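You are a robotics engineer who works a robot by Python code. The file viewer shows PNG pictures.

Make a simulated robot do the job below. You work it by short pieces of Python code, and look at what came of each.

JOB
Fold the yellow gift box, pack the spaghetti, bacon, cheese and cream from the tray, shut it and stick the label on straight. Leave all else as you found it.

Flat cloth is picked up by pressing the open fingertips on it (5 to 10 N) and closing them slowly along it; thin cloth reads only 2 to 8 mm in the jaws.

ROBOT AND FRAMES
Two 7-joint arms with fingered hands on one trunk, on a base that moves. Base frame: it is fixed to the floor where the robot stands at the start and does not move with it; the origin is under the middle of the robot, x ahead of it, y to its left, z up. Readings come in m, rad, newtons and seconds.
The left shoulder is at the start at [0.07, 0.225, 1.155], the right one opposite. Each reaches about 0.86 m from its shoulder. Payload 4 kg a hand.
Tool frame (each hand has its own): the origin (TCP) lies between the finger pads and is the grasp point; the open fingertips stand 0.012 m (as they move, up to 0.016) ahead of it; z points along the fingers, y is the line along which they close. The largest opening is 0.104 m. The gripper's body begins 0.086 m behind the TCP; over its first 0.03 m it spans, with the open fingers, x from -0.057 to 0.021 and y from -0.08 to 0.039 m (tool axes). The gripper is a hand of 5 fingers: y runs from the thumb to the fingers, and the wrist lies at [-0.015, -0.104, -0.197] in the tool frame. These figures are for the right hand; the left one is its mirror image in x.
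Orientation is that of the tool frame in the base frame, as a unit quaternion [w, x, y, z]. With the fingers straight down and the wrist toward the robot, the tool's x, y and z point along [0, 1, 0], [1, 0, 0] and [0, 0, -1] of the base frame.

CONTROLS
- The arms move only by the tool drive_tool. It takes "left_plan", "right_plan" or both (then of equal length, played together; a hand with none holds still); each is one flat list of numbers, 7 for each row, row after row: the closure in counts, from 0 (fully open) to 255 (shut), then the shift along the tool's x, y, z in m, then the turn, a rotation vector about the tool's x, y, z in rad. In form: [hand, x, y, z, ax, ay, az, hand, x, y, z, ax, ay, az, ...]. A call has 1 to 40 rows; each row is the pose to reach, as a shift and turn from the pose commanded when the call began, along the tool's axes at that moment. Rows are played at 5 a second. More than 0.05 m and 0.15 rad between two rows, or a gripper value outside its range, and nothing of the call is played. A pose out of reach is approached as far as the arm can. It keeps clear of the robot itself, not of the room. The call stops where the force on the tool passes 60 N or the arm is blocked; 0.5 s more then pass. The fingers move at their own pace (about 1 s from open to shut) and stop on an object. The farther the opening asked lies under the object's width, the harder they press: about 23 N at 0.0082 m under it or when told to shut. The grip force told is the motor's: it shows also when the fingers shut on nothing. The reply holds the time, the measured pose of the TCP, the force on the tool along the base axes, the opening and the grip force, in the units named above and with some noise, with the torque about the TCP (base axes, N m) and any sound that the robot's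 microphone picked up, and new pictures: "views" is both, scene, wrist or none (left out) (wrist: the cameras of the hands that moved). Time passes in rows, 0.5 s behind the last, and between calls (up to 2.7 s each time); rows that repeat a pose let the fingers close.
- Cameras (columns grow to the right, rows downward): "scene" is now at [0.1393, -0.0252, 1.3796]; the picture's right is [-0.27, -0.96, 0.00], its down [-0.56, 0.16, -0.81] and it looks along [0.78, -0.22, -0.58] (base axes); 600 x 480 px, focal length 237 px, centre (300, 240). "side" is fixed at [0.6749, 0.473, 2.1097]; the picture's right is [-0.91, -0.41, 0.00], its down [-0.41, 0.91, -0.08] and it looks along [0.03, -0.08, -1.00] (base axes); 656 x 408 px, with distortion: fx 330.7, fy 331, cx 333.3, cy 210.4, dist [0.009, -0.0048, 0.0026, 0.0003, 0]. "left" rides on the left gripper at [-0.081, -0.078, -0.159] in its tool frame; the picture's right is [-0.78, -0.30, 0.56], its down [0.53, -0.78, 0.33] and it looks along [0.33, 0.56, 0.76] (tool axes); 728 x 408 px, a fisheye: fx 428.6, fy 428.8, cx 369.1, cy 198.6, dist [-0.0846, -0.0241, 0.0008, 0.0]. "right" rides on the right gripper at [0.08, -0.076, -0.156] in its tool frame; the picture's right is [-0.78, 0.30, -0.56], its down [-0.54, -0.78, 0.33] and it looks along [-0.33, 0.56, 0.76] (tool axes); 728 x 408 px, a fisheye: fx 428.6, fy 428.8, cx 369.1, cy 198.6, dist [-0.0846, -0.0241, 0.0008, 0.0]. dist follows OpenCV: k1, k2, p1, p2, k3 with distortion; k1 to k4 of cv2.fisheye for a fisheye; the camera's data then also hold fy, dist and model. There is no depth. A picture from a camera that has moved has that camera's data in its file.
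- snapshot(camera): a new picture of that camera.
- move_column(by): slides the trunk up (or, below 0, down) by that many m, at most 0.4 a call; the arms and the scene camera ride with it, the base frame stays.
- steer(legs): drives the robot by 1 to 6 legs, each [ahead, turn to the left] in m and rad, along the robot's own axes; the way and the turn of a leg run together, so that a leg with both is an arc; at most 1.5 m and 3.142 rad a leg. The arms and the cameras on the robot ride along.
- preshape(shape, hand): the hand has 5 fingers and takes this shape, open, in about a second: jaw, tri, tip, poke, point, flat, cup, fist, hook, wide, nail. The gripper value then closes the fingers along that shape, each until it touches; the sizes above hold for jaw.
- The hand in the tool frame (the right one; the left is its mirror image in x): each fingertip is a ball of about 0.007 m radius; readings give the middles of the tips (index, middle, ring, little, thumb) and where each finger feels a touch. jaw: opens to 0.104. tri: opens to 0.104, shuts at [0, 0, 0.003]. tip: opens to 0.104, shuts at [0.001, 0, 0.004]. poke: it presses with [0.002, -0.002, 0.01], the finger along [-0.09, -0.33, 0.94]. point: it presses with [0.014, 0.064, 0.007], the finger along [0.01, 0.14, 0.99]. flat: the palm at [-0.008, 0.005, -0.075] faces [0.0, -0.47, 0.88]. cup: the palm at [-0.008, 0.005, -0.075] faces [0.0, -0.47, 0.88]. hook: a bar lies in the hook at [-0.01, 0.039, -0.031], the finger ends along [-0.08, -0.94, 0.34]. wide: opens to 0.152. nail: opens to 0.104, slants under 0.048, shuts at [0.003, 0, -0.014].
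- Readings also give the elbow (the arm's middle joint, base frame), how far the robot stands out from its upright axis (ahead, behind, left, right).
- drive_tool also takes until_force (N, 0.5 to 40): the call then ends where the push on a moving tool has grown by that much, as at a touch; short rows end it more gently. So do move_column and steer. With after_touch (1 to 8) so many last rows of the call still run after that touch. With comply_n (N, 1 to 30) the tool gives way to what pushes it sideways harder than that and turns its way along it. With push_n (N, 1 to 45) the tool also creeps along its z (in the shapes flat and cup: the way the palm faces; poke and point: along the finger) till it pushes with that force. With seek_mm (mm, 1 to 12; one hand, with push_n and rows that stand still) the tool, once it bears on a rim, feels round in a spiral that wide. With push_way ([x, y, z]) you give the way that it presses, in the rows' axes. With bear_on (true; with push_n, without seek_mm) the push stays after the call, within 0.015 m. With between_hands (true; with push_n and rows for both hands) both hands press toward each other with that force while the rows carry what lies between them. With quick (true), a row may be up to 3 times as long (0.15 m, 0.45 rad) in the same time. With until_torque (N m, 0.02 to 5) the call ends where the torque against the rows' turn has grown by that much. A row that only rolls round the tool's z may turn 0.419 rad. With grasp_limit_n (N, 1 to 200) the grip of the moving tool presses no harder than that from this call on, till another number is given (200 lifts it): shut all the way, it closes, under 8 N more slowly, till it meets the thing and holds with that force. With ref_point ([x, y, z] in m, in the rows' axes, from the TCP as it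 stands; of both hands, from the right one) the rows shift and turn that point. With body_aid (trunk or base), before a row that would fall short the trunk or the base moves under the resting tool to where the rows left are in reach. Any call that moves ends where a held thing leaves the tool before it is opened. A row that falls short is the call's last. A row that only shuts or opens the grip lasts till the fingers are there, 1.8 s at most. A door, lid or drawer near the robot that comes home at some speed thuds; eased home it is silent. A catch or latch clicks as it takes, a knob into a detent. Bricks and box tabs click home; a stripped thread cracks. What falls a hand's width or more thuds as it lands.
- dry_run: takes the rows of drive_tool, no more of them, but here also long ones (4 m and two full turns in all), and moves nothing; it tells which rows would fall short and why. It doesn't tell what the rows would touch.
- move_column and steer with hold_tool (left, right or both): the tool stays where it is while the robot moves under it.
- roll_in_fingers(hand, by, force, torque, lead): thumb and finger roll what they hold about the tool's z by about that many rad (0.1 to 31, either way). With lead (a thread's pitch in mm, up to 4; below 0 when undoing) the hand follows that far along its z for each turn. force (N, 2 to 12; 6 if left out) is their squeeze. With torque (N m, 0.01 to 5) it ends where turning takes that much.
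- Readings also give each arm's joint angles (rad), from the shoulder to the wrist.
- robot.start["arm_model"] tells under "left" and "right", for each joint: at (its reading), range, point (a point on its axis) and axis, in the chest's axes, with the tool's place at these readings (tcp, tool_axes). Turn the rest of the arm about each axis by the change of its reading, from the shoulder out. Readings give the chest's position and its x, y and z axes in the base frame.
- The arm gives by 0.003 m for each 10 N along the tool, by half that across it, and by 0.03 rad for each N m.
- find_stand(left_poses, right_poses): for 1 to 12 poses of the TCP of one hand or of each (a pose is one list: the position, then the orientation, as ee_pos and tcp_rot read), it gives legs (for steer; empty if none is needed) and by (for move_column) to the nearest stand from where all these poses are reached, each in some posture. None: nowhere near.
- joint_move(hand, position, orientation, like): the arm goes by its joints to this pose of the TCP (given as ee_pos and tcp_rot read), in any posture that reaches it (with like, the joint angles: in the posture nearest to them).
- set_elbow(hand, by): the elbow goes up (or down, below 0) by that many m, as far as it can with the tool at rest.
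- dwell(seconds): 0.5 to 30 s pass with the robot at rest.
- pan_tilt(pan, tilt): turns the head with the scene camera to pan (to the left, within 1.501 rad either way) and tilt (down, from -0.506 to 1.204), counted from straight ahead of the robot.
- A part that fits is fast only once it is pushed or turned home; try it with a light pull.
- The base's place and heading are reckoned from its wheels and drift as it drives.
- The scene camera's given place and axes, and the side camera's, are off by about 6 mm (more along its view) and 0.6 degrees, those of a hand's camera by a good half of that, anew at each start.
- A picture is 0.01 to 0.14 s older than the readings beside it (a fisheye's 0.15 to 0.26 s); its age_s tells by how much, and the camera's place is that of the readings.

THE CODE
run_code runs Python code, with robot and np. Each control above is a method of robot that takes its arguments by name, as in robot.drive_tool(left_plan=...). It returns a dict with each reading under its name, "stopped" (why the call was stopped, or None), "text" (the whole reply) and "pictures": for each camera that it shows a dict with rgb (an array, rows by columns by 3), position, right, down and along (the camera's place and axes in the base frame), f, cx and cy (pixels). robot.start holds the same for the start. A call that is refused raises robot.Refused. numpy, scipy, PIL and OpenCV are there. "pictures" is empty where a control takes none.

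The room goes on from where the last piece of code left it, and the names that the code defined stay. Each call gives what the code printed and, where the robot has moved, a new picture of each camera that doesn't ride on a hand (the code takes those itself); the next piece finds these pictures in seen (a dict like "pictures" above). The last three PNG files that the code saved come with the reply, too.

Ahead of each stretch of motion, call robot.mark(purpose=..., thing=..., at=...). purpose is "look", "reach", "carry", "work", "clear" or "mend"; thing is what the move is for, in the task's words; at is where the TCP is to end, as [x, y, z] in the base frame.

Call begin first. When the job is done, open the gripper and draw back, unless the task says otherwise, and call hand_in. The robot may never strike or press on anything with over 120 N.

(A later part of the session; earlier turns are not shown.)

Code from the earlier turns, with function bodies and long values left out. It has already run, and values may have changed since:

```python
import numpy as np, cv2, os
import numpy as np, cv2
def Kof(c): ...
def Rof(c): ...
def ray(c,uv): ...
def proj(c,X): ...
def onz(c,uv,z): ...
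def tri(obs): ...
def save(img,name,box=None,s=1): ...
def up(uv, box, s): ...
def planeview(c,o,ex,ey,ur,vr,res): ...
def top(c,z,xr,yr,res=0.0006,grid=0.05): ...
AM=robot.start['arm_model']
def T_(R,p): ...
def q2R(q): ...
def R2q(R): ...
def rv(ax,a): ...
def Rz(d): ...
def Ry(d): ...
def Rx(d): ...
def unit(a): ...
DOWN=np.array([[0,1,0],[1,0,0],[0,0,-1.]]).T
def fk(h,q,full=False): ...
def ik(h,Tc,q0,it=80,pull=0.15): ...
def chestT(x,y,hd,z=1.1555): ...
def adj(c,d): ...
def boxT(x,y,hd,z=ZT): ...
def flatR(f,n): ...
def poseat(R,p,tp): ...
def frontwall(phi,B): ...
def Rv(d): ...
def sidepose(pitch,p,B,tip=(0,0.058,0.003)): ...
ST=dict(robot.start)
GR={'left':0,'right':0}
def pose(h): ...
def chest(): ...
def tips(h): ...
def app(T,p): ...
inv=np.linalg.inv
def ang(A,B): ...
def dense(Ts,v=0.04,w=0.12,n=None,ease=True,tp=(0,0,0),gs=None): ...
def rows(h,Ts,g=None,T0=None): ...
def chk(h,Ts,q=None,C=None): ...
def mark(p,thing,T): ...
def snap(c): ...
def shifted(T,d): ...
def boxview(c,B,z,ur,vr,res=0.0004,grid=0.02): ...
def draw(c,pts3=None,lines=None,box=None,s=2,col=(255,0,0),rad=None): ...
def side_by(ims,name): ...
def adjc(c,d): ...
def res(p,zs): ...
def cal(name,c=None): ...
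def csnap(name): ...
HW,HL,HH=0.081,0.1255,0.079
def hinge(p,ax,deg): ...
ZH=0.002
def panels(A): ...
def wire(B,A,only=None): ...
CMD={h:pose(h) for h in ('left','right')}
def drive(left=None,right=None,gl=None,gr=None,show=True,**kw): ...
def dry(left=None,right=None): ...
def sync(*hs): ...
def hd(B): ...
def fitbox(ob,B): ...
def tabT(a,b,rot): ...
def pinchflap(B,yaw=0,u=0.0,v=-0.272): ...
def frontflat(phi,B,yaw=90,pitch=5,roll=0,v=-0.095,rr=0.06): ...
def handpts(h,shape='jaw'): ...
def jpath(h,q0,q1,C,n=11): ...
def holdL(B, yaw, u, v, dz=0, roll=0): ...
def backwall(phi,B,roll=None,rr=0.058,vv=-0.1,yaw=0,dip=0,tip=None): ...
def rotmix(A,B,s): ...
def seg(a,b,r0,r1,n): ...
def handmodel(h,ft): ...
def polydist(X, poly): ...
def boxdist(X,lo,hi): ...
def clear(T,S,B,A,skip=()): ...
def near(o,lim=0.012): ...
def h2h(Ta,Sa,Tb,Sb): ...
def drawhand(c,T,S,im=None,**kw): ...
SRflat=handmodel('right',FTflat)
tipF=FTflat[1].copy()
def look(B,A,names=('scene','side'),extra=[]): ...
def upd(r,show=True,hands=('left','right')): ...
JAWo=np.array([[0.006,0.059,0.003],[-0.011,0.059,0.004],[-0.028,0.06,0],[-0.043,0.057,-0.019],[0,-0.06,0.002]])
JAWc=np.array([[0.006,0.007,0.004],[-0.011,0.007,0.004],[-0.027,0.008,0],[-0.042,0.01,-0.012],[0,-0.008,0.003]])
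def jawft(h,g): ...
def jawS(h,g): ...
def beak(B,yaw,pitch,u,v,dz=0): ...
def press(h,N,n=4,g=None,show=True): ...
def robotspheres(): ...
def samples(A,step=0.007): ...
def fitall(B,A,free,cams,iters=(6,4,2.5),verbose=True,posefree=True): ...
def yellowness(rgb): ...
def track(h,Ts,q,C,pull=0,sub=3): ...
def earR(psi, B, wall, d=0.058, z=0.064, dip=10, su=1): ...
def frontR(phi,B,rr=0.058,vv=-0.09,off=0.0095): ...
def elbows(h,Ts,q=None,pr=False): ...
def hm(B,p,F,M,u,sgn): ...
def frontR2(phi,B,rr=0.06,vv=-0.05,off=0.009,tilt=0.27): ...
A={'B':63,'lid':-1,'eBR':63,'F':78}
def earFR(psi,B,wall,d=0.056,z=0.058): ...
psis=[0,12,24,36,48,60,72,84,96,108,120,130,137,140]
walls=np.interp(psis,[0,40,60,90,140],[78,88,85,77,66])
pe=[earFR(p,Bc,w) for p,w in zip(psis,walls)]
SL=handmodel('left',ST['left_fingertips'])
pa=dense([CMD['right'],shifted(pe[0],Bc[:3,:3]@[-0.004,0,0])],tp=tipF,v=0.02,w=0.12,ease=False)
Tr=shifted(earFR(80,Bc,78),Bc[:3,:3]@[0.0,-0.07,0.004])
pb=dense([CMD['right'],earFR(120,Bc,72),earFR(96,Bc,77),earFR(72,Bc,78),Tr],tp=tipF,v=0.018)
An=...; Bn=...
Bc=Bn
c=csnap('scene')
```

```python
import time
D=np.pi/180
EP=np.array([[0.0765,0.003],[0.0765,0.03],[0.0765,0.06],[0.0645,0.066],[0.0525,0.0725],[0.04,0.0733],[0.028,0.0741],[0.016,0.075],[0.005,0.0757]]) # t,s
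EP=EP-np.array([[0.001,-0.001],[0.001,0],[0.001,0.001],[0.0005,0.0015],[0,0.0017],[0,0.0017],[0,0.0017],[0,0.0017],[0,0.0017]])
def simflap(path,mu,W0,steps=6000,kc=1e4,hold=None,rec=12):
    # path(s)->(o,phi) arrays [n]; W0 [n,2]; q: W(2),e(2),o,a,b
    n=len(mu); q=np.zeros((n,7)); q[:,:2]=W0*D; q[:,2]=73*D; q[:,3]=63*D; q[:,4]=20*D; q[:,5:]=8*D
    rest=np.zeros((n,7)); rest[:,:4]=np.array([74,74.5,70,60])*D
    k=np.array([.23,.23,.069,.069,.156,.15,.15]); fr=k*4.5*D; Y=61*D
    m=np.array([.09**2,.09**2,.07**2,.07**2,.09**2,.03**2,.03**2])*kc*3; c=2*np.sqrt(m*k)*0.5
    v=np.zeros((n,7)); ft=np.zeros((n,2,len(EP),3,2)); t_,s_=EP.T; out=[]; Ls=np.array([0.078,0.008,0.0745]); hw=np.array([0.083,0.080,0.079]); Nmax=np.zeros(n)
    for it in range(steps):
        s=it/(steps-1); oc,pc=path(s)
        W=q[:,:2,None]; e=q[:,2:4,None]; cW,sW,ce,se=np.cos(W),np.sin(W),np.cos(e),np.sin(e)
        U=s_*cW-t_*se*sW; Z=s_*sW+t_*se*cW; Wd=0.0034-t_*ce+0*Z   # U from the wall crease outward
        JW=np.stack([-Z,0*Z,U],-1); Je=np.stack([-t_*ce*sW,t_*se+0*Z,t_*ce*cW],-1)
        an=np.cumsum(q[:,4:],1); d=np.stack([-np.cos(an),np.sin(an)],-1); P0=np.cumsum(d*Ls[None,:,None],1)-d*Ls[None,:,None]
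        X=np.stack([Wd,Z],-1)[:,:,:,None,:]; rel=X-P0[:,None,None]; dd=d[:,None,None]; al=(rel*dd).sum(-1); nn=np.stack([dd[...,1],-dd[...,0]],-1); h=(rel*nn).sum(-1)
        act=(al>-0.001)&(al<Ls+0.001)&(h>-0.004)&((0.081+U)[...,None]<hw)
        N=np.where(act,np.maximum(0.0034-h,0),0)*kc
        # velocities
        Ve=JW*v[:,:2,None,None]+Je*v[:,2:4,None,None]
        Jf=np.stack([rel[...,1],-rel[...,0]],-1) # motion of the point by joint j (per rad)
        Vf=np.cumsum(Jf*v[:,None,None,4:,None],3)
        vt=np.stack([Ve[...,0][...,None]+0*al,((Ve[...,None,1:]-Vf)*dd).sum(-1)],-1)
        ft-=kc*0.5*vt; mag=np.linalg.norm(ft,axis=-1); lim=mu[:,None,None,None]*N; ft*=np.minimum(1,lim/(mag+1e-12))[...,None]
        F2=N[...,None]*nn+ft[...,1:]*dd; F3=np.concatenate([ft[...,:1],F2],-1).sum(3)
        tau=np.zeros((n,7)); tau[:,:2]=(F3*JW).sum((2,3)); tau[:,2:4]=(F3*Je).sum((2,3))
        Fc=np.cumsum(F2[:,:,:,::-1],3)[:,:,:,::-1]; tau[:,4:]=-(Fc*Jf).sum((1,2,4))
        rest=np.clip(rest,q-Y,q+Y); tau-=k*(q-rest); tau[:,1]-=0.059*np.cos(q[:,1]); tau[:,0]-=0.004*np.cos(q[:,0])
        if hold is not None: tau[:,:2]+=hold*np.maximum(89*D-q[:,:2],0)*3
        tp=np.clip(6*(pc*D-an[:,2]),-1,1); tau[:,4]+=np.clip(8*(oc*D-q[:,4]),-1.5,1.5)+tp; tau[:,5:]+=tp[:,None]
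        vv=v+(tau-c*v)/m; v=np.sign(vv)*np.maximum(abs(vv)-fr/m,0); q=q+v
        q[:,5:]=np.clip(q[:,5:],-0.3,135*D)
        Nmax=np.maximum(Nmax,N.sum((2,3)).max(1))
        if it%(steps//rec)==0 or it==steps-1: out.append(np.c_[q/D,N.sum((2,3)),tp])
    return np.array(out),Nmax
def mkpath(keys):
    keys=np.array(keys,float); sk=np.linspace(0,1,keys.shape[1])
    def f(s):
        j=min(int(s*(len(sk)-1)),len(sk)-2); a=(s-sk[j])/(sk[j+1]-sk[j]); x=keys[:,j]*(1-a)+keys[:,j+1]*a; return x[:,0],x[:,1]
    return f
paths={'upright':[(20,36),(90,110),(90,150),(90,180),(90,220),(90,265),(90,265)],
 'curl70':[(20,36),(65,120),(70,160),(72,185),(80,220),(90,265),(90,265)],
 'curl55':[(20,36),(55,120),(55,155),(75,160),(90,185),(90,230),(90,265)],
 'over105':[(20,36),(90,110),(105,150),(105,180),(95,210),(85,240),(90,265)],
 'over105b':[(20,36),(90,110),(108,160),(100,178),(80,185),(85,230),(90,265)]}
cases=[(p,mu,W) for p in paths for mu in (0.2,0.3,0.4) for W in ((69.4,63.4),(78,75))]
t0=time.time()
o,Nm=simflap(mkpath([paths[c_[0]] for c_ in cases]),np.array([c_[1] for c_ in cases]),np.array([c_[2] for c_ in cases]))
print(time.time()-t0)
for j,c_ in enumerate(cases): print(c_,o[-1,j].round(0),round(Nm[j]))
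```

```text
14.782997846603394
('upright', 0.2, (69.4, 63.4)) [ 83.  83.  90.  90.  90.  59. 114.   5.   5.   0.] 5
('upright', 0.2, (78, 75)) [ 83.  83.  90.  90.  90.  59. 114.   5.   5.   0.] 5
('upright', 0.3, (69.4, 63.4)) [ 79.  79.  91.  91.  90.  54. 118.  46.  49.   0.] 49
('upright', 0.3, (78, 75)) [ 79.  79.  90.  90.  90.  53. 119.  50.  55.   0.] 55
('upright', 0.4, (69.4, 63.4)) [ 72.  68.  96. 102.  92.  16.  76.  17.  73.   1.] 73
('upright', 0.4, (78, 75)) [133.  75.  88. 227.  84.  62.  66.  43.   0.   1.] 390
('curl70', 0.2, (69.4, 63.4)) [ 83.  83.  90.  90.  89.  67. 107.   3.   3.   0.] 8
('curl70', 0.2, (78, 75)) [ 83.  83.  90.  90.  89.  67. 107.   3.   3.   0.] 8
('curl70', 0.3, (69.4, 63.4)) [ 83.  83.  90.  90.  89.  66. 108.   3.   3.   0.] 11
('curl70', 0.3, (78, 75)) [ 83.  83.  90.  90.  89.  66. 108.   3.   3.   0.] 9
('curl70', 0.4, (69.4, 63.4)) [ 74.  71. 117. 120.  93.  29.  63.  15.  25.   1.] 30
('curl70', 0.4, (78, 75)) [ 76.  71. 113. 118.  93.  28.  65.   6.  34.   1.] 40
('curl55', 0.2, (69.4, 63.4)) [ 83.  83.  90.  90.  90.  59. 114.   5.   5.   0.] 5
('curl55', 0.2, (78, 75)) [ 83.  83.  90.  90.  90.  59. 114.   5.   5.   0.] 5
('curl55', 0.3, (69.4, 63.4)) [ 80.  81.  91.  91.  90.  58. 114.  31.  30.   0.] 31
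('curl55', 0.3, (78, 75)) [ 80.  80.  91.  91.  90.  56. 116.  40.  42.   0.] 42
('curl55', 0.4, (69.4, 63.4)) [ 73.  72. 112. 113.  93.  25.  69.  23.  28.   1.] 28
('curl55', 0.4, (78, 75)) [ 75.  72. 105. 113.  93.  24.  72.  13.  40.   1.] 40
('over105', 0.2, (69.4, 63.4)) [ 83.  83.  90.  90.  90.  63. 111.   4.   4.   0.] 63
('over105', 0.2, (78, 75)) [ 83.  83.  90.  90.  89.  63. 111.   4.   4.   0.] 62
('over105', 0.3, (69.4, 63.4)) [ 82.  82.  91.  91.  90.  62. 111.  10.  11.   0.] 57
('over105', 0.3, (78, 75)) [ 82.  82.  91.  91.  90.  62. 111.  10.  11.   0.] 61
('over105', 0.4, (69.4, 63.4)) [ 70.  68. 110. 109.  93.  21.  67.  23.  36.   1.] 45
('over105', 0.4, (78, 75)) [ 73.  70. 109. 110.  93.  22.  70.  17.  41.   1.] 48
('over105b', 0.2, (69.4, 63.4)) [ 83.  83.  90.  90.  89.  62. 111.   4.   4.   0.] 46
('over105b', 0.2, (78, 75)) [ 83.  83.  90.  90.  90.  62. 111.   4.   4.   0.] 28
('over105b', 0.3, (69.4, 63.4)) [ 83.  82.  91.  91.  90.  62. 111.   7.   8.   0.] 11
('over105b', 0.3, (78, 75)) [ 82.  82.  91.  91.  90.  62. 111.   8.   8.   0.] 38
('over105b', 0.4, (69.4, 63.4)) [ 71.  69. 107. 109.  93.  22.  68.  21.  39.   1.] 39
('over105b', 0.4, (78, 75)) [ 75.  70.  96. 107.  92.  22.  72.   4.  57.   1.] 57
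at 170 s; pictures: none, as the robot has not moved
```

```python
paths={
 'a':[(20,36),(55,120),(55,165),(80,165),(105,165),(105,180),(80,185),(60,190),(75,220),(90,265),(90,265)],
 'b':[(20,36),(50,120),(50,160),(50,175),(70,180),(90,180),(90,190),(70,195),(80,230),(90,265),(90,265)],
 'c':[(20,36),(50,120),(50,160),(50,180),(50,200),(60,210),(70,220),(80,235),(85,250),(90,265),(90,265)],
 'd':[(20,36),(60,120),(60,160),(60,180),(60,200),(65,210),(70,220),(80,235),(85,250),(90,265),(90,265)],
 'e':[(20,36),(45,120),(45,150),(60,153),(80,156),(100,160),(90,175),(75,190),(75,220),(90,265),(90,265)],
 'f':[(20,36),(70,120),(90,150),(90,175),(70,178),(55,180),(75,175),(95,175),(80,210),(90,265),(90,265)],
 'g':[(20,36),(45,120),(45,145),(55,158),(65,165),(75,170),(75,185),(70,200),(75,225),(90,265),(90,265)],
 'h':[(20,36),(45,120),(40,145),(40,165),(45,180),(55,190),(65,200),(75,215),(85,240),(90,265),(90,265)],
}
cases=[(p,mu,W,hd_) for p in paths for mu,W,hd_ in ((0.35,(69.4,63.4),(0,0)),(0.4,(69.4,63.4),(0,0)),(0.4,(78,63.4),(0,1)),(0.45,(69.4,63.4),(0,0)))]
t0=time.time()
o,Nm=simflap(mkpath([paths[c_[0]] for c_ in cases]),np.array([c_[1] for c_ in cases]),np.array([c_[2] for c_ in cases]),steps=10000,hold=np.array([c_[3] for c_ in cases]),rec=10)
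print(time.time()-t0)
for j,c_ in enumerate(cases): print(c_,o[-1,j].round(0),round(Nm[j]))
for j in (1,5,9,17): print(cases[j]); print(o[:,j].round(1))
```

```text
31.616565942764282
('a', 0.35, (69.4, 63.4), (0, 0)) [ 83.  83.  91.  91.  90.  69. 105.   3.   3.   0.] 223
('a', 0.4, (69.4, 63.4), (0, 0)) [136. 129.  94.  88.  86.  37.  44.   0.  29.   1.] 369
('a', 0.4, (78, 63.4), (0, 1)) [ 83.  88.  91.  90.  90.  64. 110.   2.   1.   0.] 52
('a', 0.45, (69.4, 63.4), (0, 0)) [ 84.  84.  90.  90.  90.  71. 104.   1.   1.   0.] 374
('b', 0.35, (69.4, 63.4), (0, 0)) [88. 87. 90. 90. 90. 75. 98.  0.  0.  0.] 283
('b', 0.4, (69.4, 63.4), (0, 0)) [ 83.  82.  90.  90.  89.  61. 113.   4.  10.   0.] 30
('b', 0.4, (78, 63.4), (0, 1)) [ 89.  89.  92.  90.  90.  71. 102.   1.   1.   0.] 335
('b', 0.45, (69.4, 63.4), (0, 0)) [144. 144.  93.  94.  90.  35.  35.   2.   1.   1.] 347
('c', 0.35, (69.4, 63.4), (0, 0)) [ 98. 106.  90.  90.  90.  72. 102.   0.   0.   0.] 205
('c', 0.4, (69.4, 63.4), (0, 0)) [ 86.  85. 145. 146.  91.  39.  62.   7.  13.   1.] 13
('c', 0.4, (78, 63.4), (0, 1)) [103. 130.  94.  90.  90.  76.  97.   0.   0.   0.] 311
('c', 0.45, (69.4, 63.4), (0, 0)) [ 84.  84. 144. 146.  91.  39.  61.  10.  10.   1.] 10
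('d', 0.35, (69.4, 63.4), (0, 0)) [ 78.  77. 131. 132.  93.  36.  60.  11.  16.   1.] 18
('d', 0.4, (69.4, 63.4), (0, 0)) [ 78.  76. 130. 132.  93.  36.  60.  11.  16.   1.] 18
('d', 0.4, (78, 63.4), (0, 1)) [ 83.  88.  91.  90.  90.  69. 105.   2.   1.   0.] 95
('d', 0.45, (69.4, 63.4), (0, 0)) [ 77.  76. 130. 133.  93.  36.  60.  11.  16.   1.] 19
('e', 0.35, (69.4, 63.4), (0, 0)) [ 79.  75.  90.  90.  90.  42. 128.  53. 114.   0.] 114
('e', 0.4, (69.4, 63.4), (0, 0)) [ 83.  83.  90.  90.  89.  63. 111.   2.   3.   0.] 268
('e', 0.4, (78, 63.4), (0, 1)) [ 76.  88.  90.  90.  90.  45. 127.  95.   3.   0.] 95
('e', 0.45, (69.4, 63.4), (0, 0)) [ 78.  83. 193.  90.  90.  60. 114.   0.   1.   0.] 384
('f', 0.35, (69.4, 63.4), (0, 0)) [ 79.  77.  90.  90.  89.  53. 118.  53.  70.   0.] 70
('f', 0.4, (69.4, 63.4), (0, 0)) [ 77.  76.  90.  90.  89.  49. 122.  67.  86.   0.] 86
('f', 0.4, (78, 63.4), (0, 1)) [ 79.  88.  91.  90.  89.  60. 113.  53.   1.   0.] 54
('f', 0.45, (69.4, 63.4), (0, 0)) [ 77.  78.  90.  90.  90.  48. 123.  75.  62.   0.] 75
('g', 0.35, (69.4, 63.4), (0, 0)) [ 78.  79.  99. 127.  92.  35.  66.   4.  30.   1.] 30
('g', 0.4, (69.4, 63.4), (0, 0)) [ 78.  78. 117. 131.  93.  33.  64.  13.  20.   1.] 21
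('g', 0.4, (78, 63.4), (0, 1)) [ 83.  88.  90.  90.  90.  63. 111.   1.   1.   0.] 51
('g', 0.45, (69.4, 63.4), (0, 0)) [ 78.  77. 119. 133.  93.  34.  63.  13.  18.   1.] 19
('h', 0.35, (69.4, 63.4), (0, 0)) [ 91.  83.  90.  91.  90.  70. 104.   0.   3.   0.] 242
('h', 0.4, (69.4, 63.4), (0, 0)) [84. 87. 91. 90. 90. 77. 97.  2.  0.  0.] 201
('h', 0.4, (78, 63.4), (0, 1)) [87. 89. 90. 90. 90. 78. 96.  0.  0.  0.] 285
('h', 0.45, (69.4, 63.4), (0, 0)) [ 83.  83.  91.  91.  90.  69. 104.   4.   4.   0.] 141
('a', 0.4, (69.4, 63.4), (0, 0))
[[ 69.4  63.4  73.   63.   20.    8.    8.    0.    0.    0. ]
 [ 69.4  63.4  74.4  70.9  54.4  32.4  32.4   0.2   0.4   0.1]
 [ 69.4  68.3  79.8  80.3  57.9  45.2  54.9   6.3   9.6   0.7]
 [ 72.3  69.   86.1  91.6  78.8  39.4  45.5   0.8   1.3   0.1]
 [ 76.6  73.8 120.4 120.8 100.5  29.1  34.6   3.8   3.9   0.1]
 [ 77.   74.4 122.2 122.7 101.   31.9  45.1   4.6  11.2   0.2]
 [ 76.   70.3  87.9  91.6  82.7  30.   66.6   0.2  36.5   0.6]
 [ 76.9  71.2  86.5  84.7  77.8  31.2  71.9   8.4  64.8   1. ]
 [ 78.7  71.5  87.8  86.5  81.2  21.3  88.4   5.2  77.9   1. ]
 [ 83.3  79.8  99.   98.   91.   37.6  85.3 291.3  64.1   1. ]
 [135.8 129.4  93.8  87.8  85.9  37.1  43.8   0.   29.3   1. ]]
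('b', 0.4, (69.4, 63.4), (0, 0))
[[ 69.4  63.4  73.   63.   20.    8.    8.    0.    0.    0. ]
 [ 69.4  63.4  73.   67.7  49.6  34.8  34.8   0.    0.4   0.1]
 [ 70.   69.1  76.9  77.5  52.1  49.2  53.4   4.2   5.6   0.6]
 [ 71.5  70.   84.   83.8  54.9  44.7  60.5   6.   13.1   1. ]
 [ 73.4  71.5 108.7 109.6  71.2  43.6  59.5   1.8   8.8   0.6]
 [ 77.   77.   91.6  91.6  88.6  41.7  48.6   1.4   1.6   0.1]
 [ 77.1  77.1  92.   92.   89.   42.1  57.2   5.3   6.1   0.2]
 [ 80.1  79.6  87.2  87.   79.3  49.   62.   16.8  22.5   0.5]
 [ 82.5  81.9  89.   88.9  86.1  45.2  95.9  12.7  18.3   0.3]
 [ 82.9  82.3  90.1  90.2  89.4  61.  112.8   3.7   9.6   0.2]
 [ 82.9  82.3  90.2  90.3  89.5  61.  112.8   3.7   9.6   0.2]]
('c', 0.4, (69.4, 63.4), (0, 0))
[[ 69.4  63.4  73.   63.   20.    8.    8.    0.    0.    0. ]
 [ 69.4  63.4  73.   67.7  49.6  34.8  34.8   0.    0.4   0.1]
 [ 70.   69.1  76.9  77.5  52.1  49.2  53.4   4.2   5.6   0.6]
 [ 70.   68.9  81.8  81.9  54.9  45.8  57.8   7.8  12.3   1. ]
 [ 70.   68.9  81.8  81.9  54.9  45.8  57.8   7.8  12.3   1. ]
 [ 70.2  68.8  97.   97.   64.3  45.2  57.8   7.1  12.9   1. ]
 [ 72.5  71.1 112.2 112.3  73.8  44.1  58.2   7.1  12.9   1. ]
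 [ 77.5  76.1 128.  128.3  82.9  42.4  59.2   7.2  12.9   1. ]
 [ 81.3  79.9 136.5 136.8  87.3  41.3  59.9   7.3  12.9   1. ]
 [ 85.9  84.5 144.9 145.4  91.3  39.4  61.5   7.3  12.9   1. ]
 [ 85.9  84.6 145.  145.5  91.3  39.4  61.5   7.3  12.9   1. ]]
('e', 0.4, (69.4, 63.4), (0, 0))
[[ 69.4  63.4  73.   63.   20.    8.    8.    0.    0.    0. ]
 [ 69.4  63.4  73.   64.1  44.7  37.2  37.2   0.    0.4   0.1]
 [ 69.4  68.7  73.   72.2  45.4  50.2  52.5   0.    1.6   0.2]
 [ 69.4  67.3  77.   75.9  59.4  46.3  46.3   0.3   0.4   0.1]
 [ 69.4  66.6  85.5  87.   78.9  36.5  39.6   0.4   1.    0.1]
 [ 72.3  69.3 110.6 111.1  97.2  27.5  34.5   2.5   1.6   0.1]
 [ 72.1  69.1  98.4 101.3  90.2  28.6  52.9   7.4  15.    0.4]
 [ 72.4  69.8  86.9  87.6  82.5  24.2  75.8  27.3  49.4   0.8]
 [ 74.1  72.7  88.6  88.4  87.4  26.1 102.2  40.6  61.9   0.5]
 [ 83.2  83.1  89.9  89.9  89.3  63.3 111.    1.8   2.5   0.2]
 [ 83.2  83.1  89.9  89.9  89.3  63.3 111.    1.8   2.6   0.2]]
at 170 s; pictures: none, as the robot has not moved
```

```python
print(JAWo,JAWc)
def flap2d(o,a,b):
    an=np.radians(np.cumsum([o,a,b])); d=np.c_[-np.cos(an),np.sin(an)]; Ls=np.array([0.078,0.008,0.0745]); P=np.vstack([[0,0],np.cumsum(d*Ls[:,None],0)])
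    return P,d,np.c_[d[:,1],-d[:,0]]   # inward normals
def rollpose(h,B,o,i,Lf,at,u=-0.005,gap=0.0,asym=0,rf=0.0092,pitch=None,g=None):
    # fingertips on the inner wall Lf from the spine, thumb on the outer wall at 'at' from the spine
    P,d,n=flap2d(o,i/2-asym,i/2+asym); f=P[2]+d[2]*Lf-n[2]*rf; t=P[1]-d[0]*at-n[0]*(rf+gap)
    dist=np.linalg.norm(f-t)
    if g is None: g=float(np.clip((0.119-dist)/(0.119-0.015)*255,0,255))
    if pitch is None: pitch=np.degrees(np.arctan2(*(f-t)[::-1]))
    ft=jawft('right',g); tp=[0,ft[1,1],ft[1,2]]
    if h=='right': T=B@poseat(Rx(pitch)@Rz(90)@DOWN,[u,-HL+f[0],ZH+f[1]],tp)
    else: T=B@poseat(Rx(-pitch)@Rz(-90)@DOWN,[u,HL-f[0],ZH+f[1]],tp)
    return T,g,pitch
SL=handmodel('left',ST['left_fingertips'])
keys=[(20,21,0.06,0.03,65,0),(38,45,0.06,0.03,70,0),(50,70,0.06,0.022,None,None),(50,95,0.06,0.022,None,None),(52,112,0.06,0.022,None,None),(58,117,0.06,0.024,None,None),(72,108,0.06,0.028,None,None),(90,92,0.058,0.03,None,None),(90,103,0.056,0.033,None,None),(76,122,0.055,0.035,None,None),(82,148,0.052,0.043,None,None),(90,172,0.05,0.049,None,None)]
Ts=[]
for o_,i_,Lf,at,p_,g_ in keys:
    T,g,p=rollpose('right',Bc,o_,i_,Lf,at,pitch=p_,g=g_); Ts.append(T)
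    A_={**An,'oR':o_,'iR':i_,'B':min(83,63+max(0,o_+i_-150)*0.2),'F':min(83,69+max(0,o_+i_-150)*0.2),'eBR':max(63,min(90,o_+10)),'eFR':max(73,min(90,o_+10))}
    print(o_,i_,'g %.0f pitch %.0f'%(g,p),app(inv(Bc),T[:3,3]).round(3),near(clear(T,jawS('right',g),Bc,A_),0.01),'h2h %.0f'%(1000*h2h(T,jawS('right',g),pose('left'),SL)))
T0=sidepose(62,[-0.005,-0.272,-0.012],Bc)
print(app(inv(Bc),pose('right')[:3,3]),np.degrees(ang(pose('right'),T0)))
path=dense([CMD['right'],T_(rotmix(CMD['right'],T0,0.55),app(Bc,[-0.03,-0.35,0.02])),T0]+Ts)
for q_,e_,m_ in track('right',path,np.array(ST['right_joint angles']),chest(),0.02)[::3]: print(q_.round(2),round(e_,4),round(m_,2),app(chest(),fk('right',q_,True)[1][3]).round(2))
print(np.array(AM['right']['range']).T)
```

```text
[[ 0.006  0.059  0.003]
 [-0.011  0.059  0.004]
 [-0.028  0.06   0.   ]
 [-0.043  0.057 -0.019]
 [ 0.    -0.06   0.002]] [[ 0.006  0.007  0.004]
 [-0.011  0.007  0.004]
 [-0.027  0.008  0.   ]
 [-0.042  0.01  -0.012]
 [ 0.    -0.008  0.003]]
20 21 g 0 pitch 65 [-0.005 -0.286  0.013] iR:1(9) h2h 234
38 45 g 0 pitch 70 [-0.005 -0.231  0.061] iR:1(9) h2h 193
50 70 g 75 pitch 81 [-0.005 -0.169  0.084] iR:0(9) oR:2(36) h2h 148
50 95 g 91 pitch 62 [-0.005 -0.156  0.079] iR:0(9) oR:1(36) h2h 121
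52 112 g 106 pitch 47 [-0.005 -0.147  0.074] iR:0(9) oR:1(36) h2h 102
58 117 g 110 pitch 39 [-0.005 -0.138  0.073] iR:1(9) oR:1(36) h2h 89
72 108 g 98 pitch 35 [-0.005 -0.121  0.076] iR:0(9) oR:1(36) h2h 72
90 92 g 84 pitch 30 [-0.005 -0.101  0.078] iR:0(9) oR:1(36) eFR:7(36) h2h 52
90 103 g 96 pitch 25 [-0.005 -0.102  0.071] iR:0(9) oR:1(36) eFR:6(36) h2h 47
76 122 g 120 pitch 29 [-0.005 -0.117  0.065] iR:0(9) oR:1(36) h2h 64
82 148 g 163 pitch 15 [-0.005 -0.115  0.05 ] iR:0(9) oR:1(36) eFR:9(36) h2h 63
90 172 g 210 pitch 2 [-0.005 -0.118  0.038] iR:1(9) oR:1(36) eFR:4(36) eBR:9(36) h2h 55
[-0.1117 -0.2899  0.0827] 92.26122656677464
[-0.52  1.13  0.49  1.55  2.5  -1.81 -0.21] 0.0 0.2 [ 0.18 -0.53  1.03]
[-0.33  1.08  0.43  1.33  2.45 -1.89 -0.53] 0.0 0.12 [ 0.2  -0.52  1.01]
[-0.17  1.01  0.4   1.14  2.4  -1.94 -0.86] 0.0 0.07 [ 0.22 -0.51  0.99]
[-0.07  0.9   0.4   1.04  2.34 -1.96 -1.2 ] 0.0 0.05 [ 0.24 -0.49  0.95]
[ 0.01  0.77  0.39  0.92  2.28 -1.99 -1.59] 0.0 0.02 [ 0.25 -0.46  0.92]
[-0.04  0.7   0.49  1.1   2.37 -1.93 -1.61] 0.0 0.08 [ 0.24 -0.44  0.91]
[-0.07  0.57  0.52  1.5   2.47 -1.68 -1.38] 0.0 0.33 [ 0.23 -0.41  0.88]
[-0.06  0.53  0.46  1.66  2.37 -1.54 -1.31] 0.0 0.46 [ 0.23 -0.4   0.87]
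[-0.07  0.69  0.41  1.81  2.17 -1.45 -1.18] 0.0 0.55 [ 0.23 -0.44  0.9 ]
[ 0.07  0.88  0.17  2.    1.91 -1.32 -0.89] 0.0 0.51 [ 0.27 -0.48  0.95]
[ 0.14  0.99  0.04  2.03  1.78 -1.34 -0.8 ] 0.0 0.48 [ 0.28 -0.5   0.98]
[ 0.33  1.04 -0.18  2.06  1.63 -1.42 -0.65] 0.0 0.45 [ 0.31 -0.51  1.  ]
[[-1.1519 -0.4014 -2.5656  0.0349 -2.8623 -2.0071 -3.002 ]
 [ 2.9671  2.5656  2.5656  2.5133  2.8623  2.0071  3.002 ]]
at 170 s; pictures: none, as the robot has not moved
```

```python
src_=None
def simflap(path,mu,W0,steps=6000,kc=1e4,hold=None,rec=12,tmax=0.6):
    n=len(mu); q=np.zeros((n,7)); q[:,:2]=W0*D; q[:,2]=73*D; q[:,3]=63*D; q[:,4]=45*D; q[:,5:]=30*D
    rest=np.zeros((n,7)); rest[:,:4]=np.array([74,74.5,70,60])*D
    k=np.array([.23,.23,.069,.069,.156,.15,.15]); fr=k*4.5*D; Y=61*D
    m=np.array([.09**2,.09**2,.07**2,.07**2,.09**2,.04**2,.04**2])*kc*4; c=2*np.sqrt(m*k)*0.6
    E=EP[[2,4,6]]; v=np.zeros((n,7)); ft=np.zeros((n,2,len(E),3,2)); t_,s_=E.T; out=[]; Ls=np.array([0.078,0.008,0.0745]); hw=np.array([0.083,0.080,0.079]); Nmax=np.zeros(n)
    for it in range(steps):
        s=it/(steps-1); oc,pc=path(s)
        W=q[:,:2,None]; e=q[:,2:4,None]; cW,sW,ce,se=np.cos(W),np.sin(W),np.cos(e),np.sin(e)
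        U=s_*cW-t_*se*sW; Z=s_*sW+t_*se*cW; Wd=0.0034-t_*ce+0*Z
        JW=np.stack([-Z,0*Z,U],-1); Je=np.stack([-t_*ce*sW,t_*se+0*Z,t_*ce*cW],-1)
        an=np.cumsum(q[:,4:],1); d=np.stack([-np.cos(an),np.sin(an)],-1); P0=np.cumsum(d*Ls[None,:,None],1)-d*Ls[None,:,None]
        X=np.stack([Wd,Z],-1)[:,:,:,None,:]; rel=X-P0[:,None,None]; dd=d[:,None,None]; al=(rel*dd).sum(-1); nn=np.stack([dd[...,1],-dd[...,0]],-1); h=(rel*nn).sum(-1)
        act=(al>-0.002)&(al<Ls+0.002)&(h>-0.006)&((0.081+U)[...,None]<hw)
        N=np.where(act,np.maximum(0.0034-h,0),0)*kc
        Ve=JW*v[:,:2,None,None]+Je*v[:,2:4,None,None]
        Jf=np.stack([rel[...,1],-rel[...,0]],-1); Vf=np.cumsum(Jf*v[:,None,None,4:,None],3)
        vt=np.stack([Ve[...,0][...,None]+0*al,((Ve[...,None,1:]-Vf)*dd).sum(-1)],-1)
        ft-=kc*0.5*vt; mag=np.linalg.norm(ft,axis=-1); lim=mu[:,None,None,None]*N; ft*=np.minimum(1,lim/(mag+1e-12))[...,None]
        F2=N[...,None]*nn+ft[...,1:]*dd; F3=np.concatenate([ft[...,:1],F2],-1).sum(3)
        tau=np.zeros((n,7)); tau[:,:2]=(F3*JW).sum((2,3)); tau[:,2:4]=(F3*Je).sum((2,3))
        Fc=np.cumsum(F2[:,:,:,::-1],3)[:,:,:,::-1]; tau[:,4:]=-(Fc*Jf).sum((1,2,4))
        rest=np.clip(rest,q-Y,q+Y); tau-=k*(q-rest); tau[:,1]-=0.059*np.cos(q[:,1]); tau[:,0]-=0.004*np.cos(q[:,0])
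        if hold is not None: tau[:,:2]+=hold*np.maximum(89*D-q[:,:2],0)*3
        tp=np.clip(5*(pc*D-an[:,2]),0,tmax); tau[:,4]+=np.clip(8*(oc*D-q[:,4]),-0.6,1.5)+tp; tau[:,5:]+=tp[:,None]
        vv=v+(tau-c*v)/m; v=np.sign(vv)*np.maximum(abs(vv)-fr/m,0); q=q+v
        q[:,5:]=np.clip(q[:,5:],-0.3,135*D)
        Nmax=np.maximum(Nmax,N.sum((2,3)).max(1))
        if it%(steps//rec)==0 or it==steps-1: out.append(np.c_[q/D,N.sum((2,3)),tp])
    return np.array(out),Nmax
rng=np.random.default_rng(0); n=160
K=np.zeros((n,9,2)); K[:,0]=(45,105); K[:,1]=np.c_[rng.uniform(45,95,n),rng.uniform(140,170,n)]
for j,(lo,hi) in enumerate(((150,180),(160,190),(170,200),(180,215))): K[:,2+j]=np.c_[rng.uniform(50,105,n),rng.uniform(lo,hi,n)]
K[:,6]=np.c_[rng.uniform(70,95,n),rng.uniform(215,235,n)]; K[:,7:]=(90,265)
t0=time.time(); o,Nm=simflap(mkpath(K),np.full(n,0.4),np.tile([69.4,63.4],(n,1)),steps=8000,rec=8); print(time.time()-t0)
fin=o[-1]; good=(abs(fin[:,2:4]-90).max(1)<6)&(fin[:,4:7].sum(1)>255)
print('closed',good.sum())
for j in np.argsort(np.where(good,Nm,999))[:20]: print(K[j,1:7].round(0).astype(int).tolist(),fin[j].round(0),round(Nm[j]))
```

```text
34.51328921318054
closed 40
[[47, 145], [51, 168], [60, 160], [92, 191], [104, 182], [88, 218]] [ 80.  80.  91.  91.  90.  60. 112.  25.  26.   0.] 26
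[[47, 156], [61, 171], [102, 177], [53, 186], [89, 209], [84, 232]] [ 80.  80.  91.  91.  90.  56. 116.  27.  30.   0.] 30
[[52, 166], [93, 178], [104, 165], [65, 180], [100, 191], [89, 234]] [ 79.  79.  91.  91.  90.  54. 118.  33.  35.   0.] 35
[[48, 166], [65, 173], [105, 176], [96, 186], [63, 187], [77, 235]] [ 79.  79.  91.  91.  90.  47. 124.  31.  36.   0.] 36
[[87, 141], [61, 154], [101, 162], [55, 185], [105, 200], [78, 219]] [ 79.  78.  91.  91.  90.  52. 120.  37.  39.   0.] 39
[[53, 152], [90, 156], [65, 160], [100, 180], [90, 205], [88, 215]] [ 78.  80.  91.  91.  90.  51. 121.  42.  26.   0.] 42
[[60, 166], [97, 172], [77, 187], [73, 195], [51, 181], [84, 225]] [ 80.  78.  90.  91.  90.  48. 124.  21.  42.   0.] 42
[[59, 143], [59, 155], [61, 184], [102, 171], [98, 194], [78, 225]] [ 78.  78.  91.  91.  90.  49. 122.  40.  42.   0.] 42
[[72, 169], [81, 180], [51, 186], [101, 173], [93, 190], [79, 230]] [ 78.  78.  91.  91.  90.  51. 121.  42.  40.   0.] 42
[[49, 163], [80, 151], [55, 180], [98, 194], [89, 191], [79, 232]] [ 78.  78.  90.  90.  90.  48. 124.  43.  41.   0.] 43
[[95, 164], [55, 158], [102, 186], [81, 175], [93, 199], [79, 219]] [ 78.  78.  91.  91.  90.  50. 121.  43.  45.   0.] 45
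[[51, 147], [89, 176], [54, 173], [96, 174], [69, 204], [71, 223]] [ 77.  78.  90.  90.  90.  45. 126.  46.  42.   0.] 46
[[76, 168], [71, 157], [51, 169], [98, 180], [102, 197], [85, 227]] [ 77.  77.  90.  90.  90.  44. 127.  47.  48.   0.] 48
[[46, 166], [51, 152], [103, 177], [100, 171], [92, 181], [73, 234]] [ 77.  77.  90.  90.  90.  46. 126.  48.  47.   0.] 48
[[46, 166], [84, 164], [92, 179], [97, 172], [83, 203], [92, 216]] [ 77.  77.  90.  90.  90.  45. 126.  48.  48.   0.] 48
[[81, 166], [59, 168], [97, 171], [89, 197], [54, 215], [82, 231]] [ 77.  78.  90.  90.  90.  47. 124.  51.  44.   0.] 51
[[78, 153], [61, 156], [86, 172], [91, 170], [56, 213], [95, 224]] [ 76.  77.  90.  90.  90.  41. 129.  53.  49.   0.] 53
[[61, 157], [67, 178], [52, 183], [97, 171], [66, 212], [73, 217]] [ 77.  76.  90.  90.  90.  43. 128.  51.  54.   0.] 54
[[52, 156], [82, 175], [102, 167], [81, 186], [68, 187], [92, 221]] [ 79.  76.  90.  90.  90.  45. 126.  35.  54.   0.] 54
[[65, 167], [52, 176], [96, 166], [90, 192], [63, 182], [92, 226]] [ 79.  76.  90.  90.  90.  45. 126.  32.  54.   0.] 54
at 170 s; pictures: none, as the robot has not moved
```

```python
def yawed(T,deg,tp=(0,0.059,0.004)):
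    return poseat(Rz(deg)@T[:3,:3],app(T,tp),tp)
SJ=jawS('right',0)
print('jaw now',near(clear(CMD['right'],SJ,Bc,An),0.04))
Tu=yawed(sidepose(50,[-0.012,-0.266,-0.034],Bc),-12)
To=yawed(sidepose(45,[-0.016,-0.308,-0.024],Bc),-18)
tipn=app(inv(Bc)@CMD['right'],[0,0.059,0.004]); print(tipn)
Tm=poseat(rotmix(CMD['right'],To,0.6),app(Bc,[-0.035,-0.315,0.045]),[0,0.059,0.004])
p1=dense([CMD['right'],Tm,To,Tu],v=0.04,w=0.13,tp=(0,0.059,0.004))
print(len(p1))
for T in p1: print(app(inv(Bc)@T,[0,0.059,0.004]).round(3),near(clear(T,SJ,Bc,An),0.02))
dry(right=p1)
keys=[(8,8,0.06,0.03,52,0,-11),(20,21,0.06,0.03,57,0,-9),(38,45,0.06,0.03,65,0,-5),(49,70,0.06,0.022,68,30,0),(51,88,0.06,0.022,None,None,0),(53,98,0.06,0.022,None,None,0)]
Ts=[Tu];gs=[0]
for o_,i_,Lf,at,p_,g_,y_ in keys:
    T,g,p=rollpose('right',Bc,o_,i_,Lf,at,pitch=p_,g=g_); T=yawed(T,y_)
    if o_==8: T=shifted(T,[0,0,-0.005])
    Ts.append(T); gs.append(g)
    A_={**An,'oR':o_,'iR':i_}
    print(o_,i_,'g %.0f pitch %.0f'%(g,p),app(inv(Bc),T[:3,3]).round(3),near(clear(T,jawS('right',g),Bc,A_),0.02))
p2,g2=dense(Ts,v=0.022,w=0.08,gs=gs); print(len(p2),np.round(g2))
dry(right=p1+p2)
for q_,e_,m_ in track('right',p1+p2,np.array(ST['right_joint angles']),chest(),0.02)[::3]: print(q_.round(2),round(e_,4),round(m_,2),app(chest(),fk('right',q_,True)[1][3]).round(2))
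```

```text
jaw now iR:25(27)
[-0.0821 -0.2361  0.0733]
16
[-0.079 -0.244  0.073] 
[-0.072 -0.258  0.072] 
[-0.065 -0.273  0.07 ] 
[-0.058 -0.286  0.067] 
[-0.052 -0.297  0.063] 
[-0.046 -0.306  0.059] 
[-0.041 -0.312  0.054] 
[-0.037 -0.315  0.048] 
[-0.034 -0.315  0.041] 
[-0.031 -0.314  0.03 ] 
[-0.028 -0.312  0.014] 
[-0.024 -0.311 -0.002] iR:15(0)
[-0.02  -0.309 -0.016] iR:19(0)
[-0.015 -0.303 -0.027] 
[-0.013 -0.277 -0.032] iR:10(12)
[-0.012 -0.265 -0.034] iR:2(12)
dry: every row is in reach
right fingertips at the last pose, as now bent (base frame): [[0.52, -0.388, 0.888], [0.543, -0.391, 0.898], [0.559, -0.409, 0.894], [0.566, -0.439, 0.879], [0.472, -0.411, 0.877]]
8 8 g 0 pitch 52 [-0.013 -0.31  -0.027] iR:-2(11)
20 21 g 0 pitch 57 [-0.011 -0.292  0.018] iR:0(0)
38 45 g 0 pitch 65 [-0.007 -0.236  0.064] iR:1(0)
49 70 g 30 pitch 68 [-0.005 -0.182  0.079] iR:0(9)
51 88 g 86 pitch 67 [-0.005 -0.158  0.082] iR:0(9) oR:1(36) eFR:19(36)
53 98 g 93 pitch 57 [-0.005 -0.151  0.08 ] iR:1(9) oR:1(36) eFR:18(36)
16 [ 0.  0.  0.  0.  0.  0.  0.  0.  1. 12. 23. 46. 86. 90. 92. 93.]
dry: every row is in reach
right fingertips at the last pose, as now bent (base frame): [[0.568, -0.255, 1.05], [0.591, -0.254, 1.06], [0.611, -0.268, 1.055], [0.624, -0.295, 1.039], [0.527, -0.286, 1.032]]
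[-0.54  1.12  0.52  1.57  2.48 -1.81 -0.19] 0.0 0.2 [ 0.18 -0.53  1.03]
[-0.51  1.04  0.66  1.47  2.36 -1.85 -0.47] 0.0 0.15 [ 0.17 -0.51  1.01]
[-0.47  0.94  0.75  1.42  2.25 -1.84 -0.78] 0.0 0.17 [ 0.16 -0.5   0.98]
[-0.43  0.8   0.81  1.43  2.17 -1.77 -1.1 ] 0.0 0.24 [ 0.15 -0.47  0.95]
[-0.35  0.65  0.8   1.36  2.09 -1.72 -1.51] 0.0 0.28 [ 0.16 -0.44  0.91]
[-0.22  0.59  0.67  1.28  2.11 -1.76 -1.66] 0.0 0.25 [ 0.19 -0.42  0.89]
[-0.22  0.64  0.7   1.34  2.18 -1.76 -1.55] 0.0 0.25 [ 0.19 -0.43  0.9 ]
[-0.18  0.63  0.7   1.44  2.29 -1.74 -1.42] 0.0 0.27 [ 0.2  -0.43  0.9 ]
[-0.12  0.57  0.64  1.56  2.35 -1.67 -1.32] 0.0 0.33 [ 0.22 -0.41  0.88]
[-0.04  0.51  0.52  1.64  2.33 -1.61 -1.27] 0.0 0.4 [ 0.24 -0.4   0.87]
[-0.04  0.56  0.47  1.75  2.21 -1.53 -1.2 ] 0.0 0.47 [ 0.24 -0.41  0.88]
at 172 s; pictures: scene, side
```

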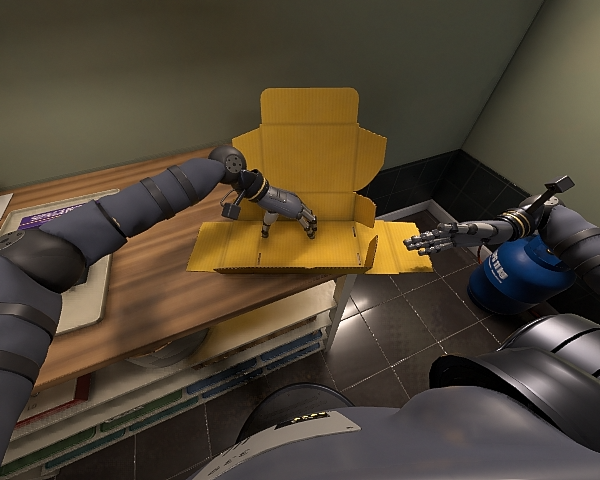

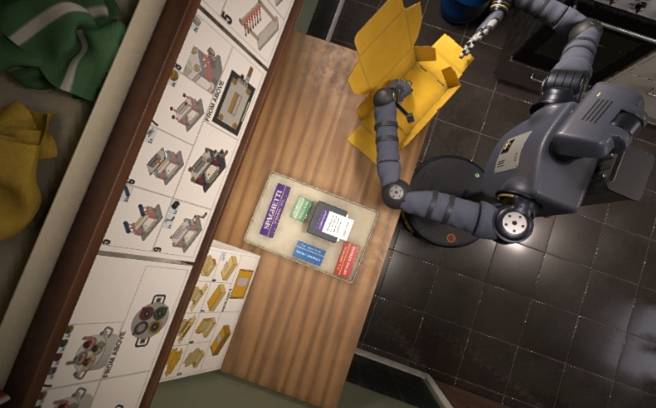

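```python
mark('reach','right side flap of the gift box',Tu)
upd(robot.preshape(shape='jaw',hand='right'),hands=('right',)); GR['right']=0
r=drive(right=p1,gr=0)
if not r['stopped']:
    gq=[0]*9+[12,26,50,76,86,94,94]
    mark('work','right side flap of the gift box',p2[-1])
    r=drive(right=p2,gr=gq,grasp_limit_n=14)
    print(r['right_touch'] if 'right_touch' in r else None, app(inv(Bc),tips('right')).round(3))
A1={**An,'oR':53,'iR':98}
look(Bc,A1,('scene','side','right','left'))
```

```text
t 173.3 stopped: None
  right [ 0.4265 -0.389   0.9627] F [-0.3, 0.1, -0.1] M [-0.03, -0.01, 0.0] gap 0.0968 gf 0.1 q [-0.56  1.12  0.52  1.59  2.5  -1.8  -0.16]
  > left_still pressing with: 20
  > left_touch: [-, [0.009, 0.0616, 0.0113], -, -, [-0.0028, -0.0638, 0.007]]
  > stops so far: 1
t 177.1 stopped: None
  right [ 0.5122 -0.4325  0.804 ] F [0.8, -0.3, -0.1] M [0.01, 0.0, -0.01] gap 0.0977 gf 0.0 q [-0.21  0.59  0.67  1.27  2.09 -1.76 -1.66]
  > left_still pressing with: 20
  > left_touch: [-, [0.0091, 0.0623, 0.0117], -, -, [-0.0026, -0.0648, 0.0073]]
  > right joints allow a turn about the tool's z of: [4.712, -1.396]
  > stops so far: 1
  err right [ 0.0025 -0.0013  0.    ] 0.002
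t 180.8 stopped: None
  right [ 0.5692 -0.289   0.959 ] F [-0.4, -1.2, -0.1] M [0.0, -0.01, 0.03] gap 0.0631 gf 0.1 q [-0.04  0.56  0.48  1.76  2.2  -1.54 -1.2 ]
  > left_still pressing with: 20
  > left_touch: [-, [0.009, 0.0626, 0.0112], -, -, [-0.0039, -0.0655, 0.0064]]
  > right_touch: [[0.0106, 0.0406, 0.0115], -, -, -, -]
  > right joints allow a turn about the tool's z of: [4.538, -2.094]
  > stops so far: 1
  err right [-0.0019  0.0003 -0.0013] 0.004
[[0.0106, 0.0406, 0.0115], None, None, None, None] [[-0.013 -0.129  0.108]
 [ 0.004 -0.127  0.108]
 [ 0.021 -0.129  0.112]
 [ 0.036 -0.138  0.12 ]
 [-0.007 -0.17   0.043]]
at 182 s; pictures: scene, side, right.png, left.png, a.png
```

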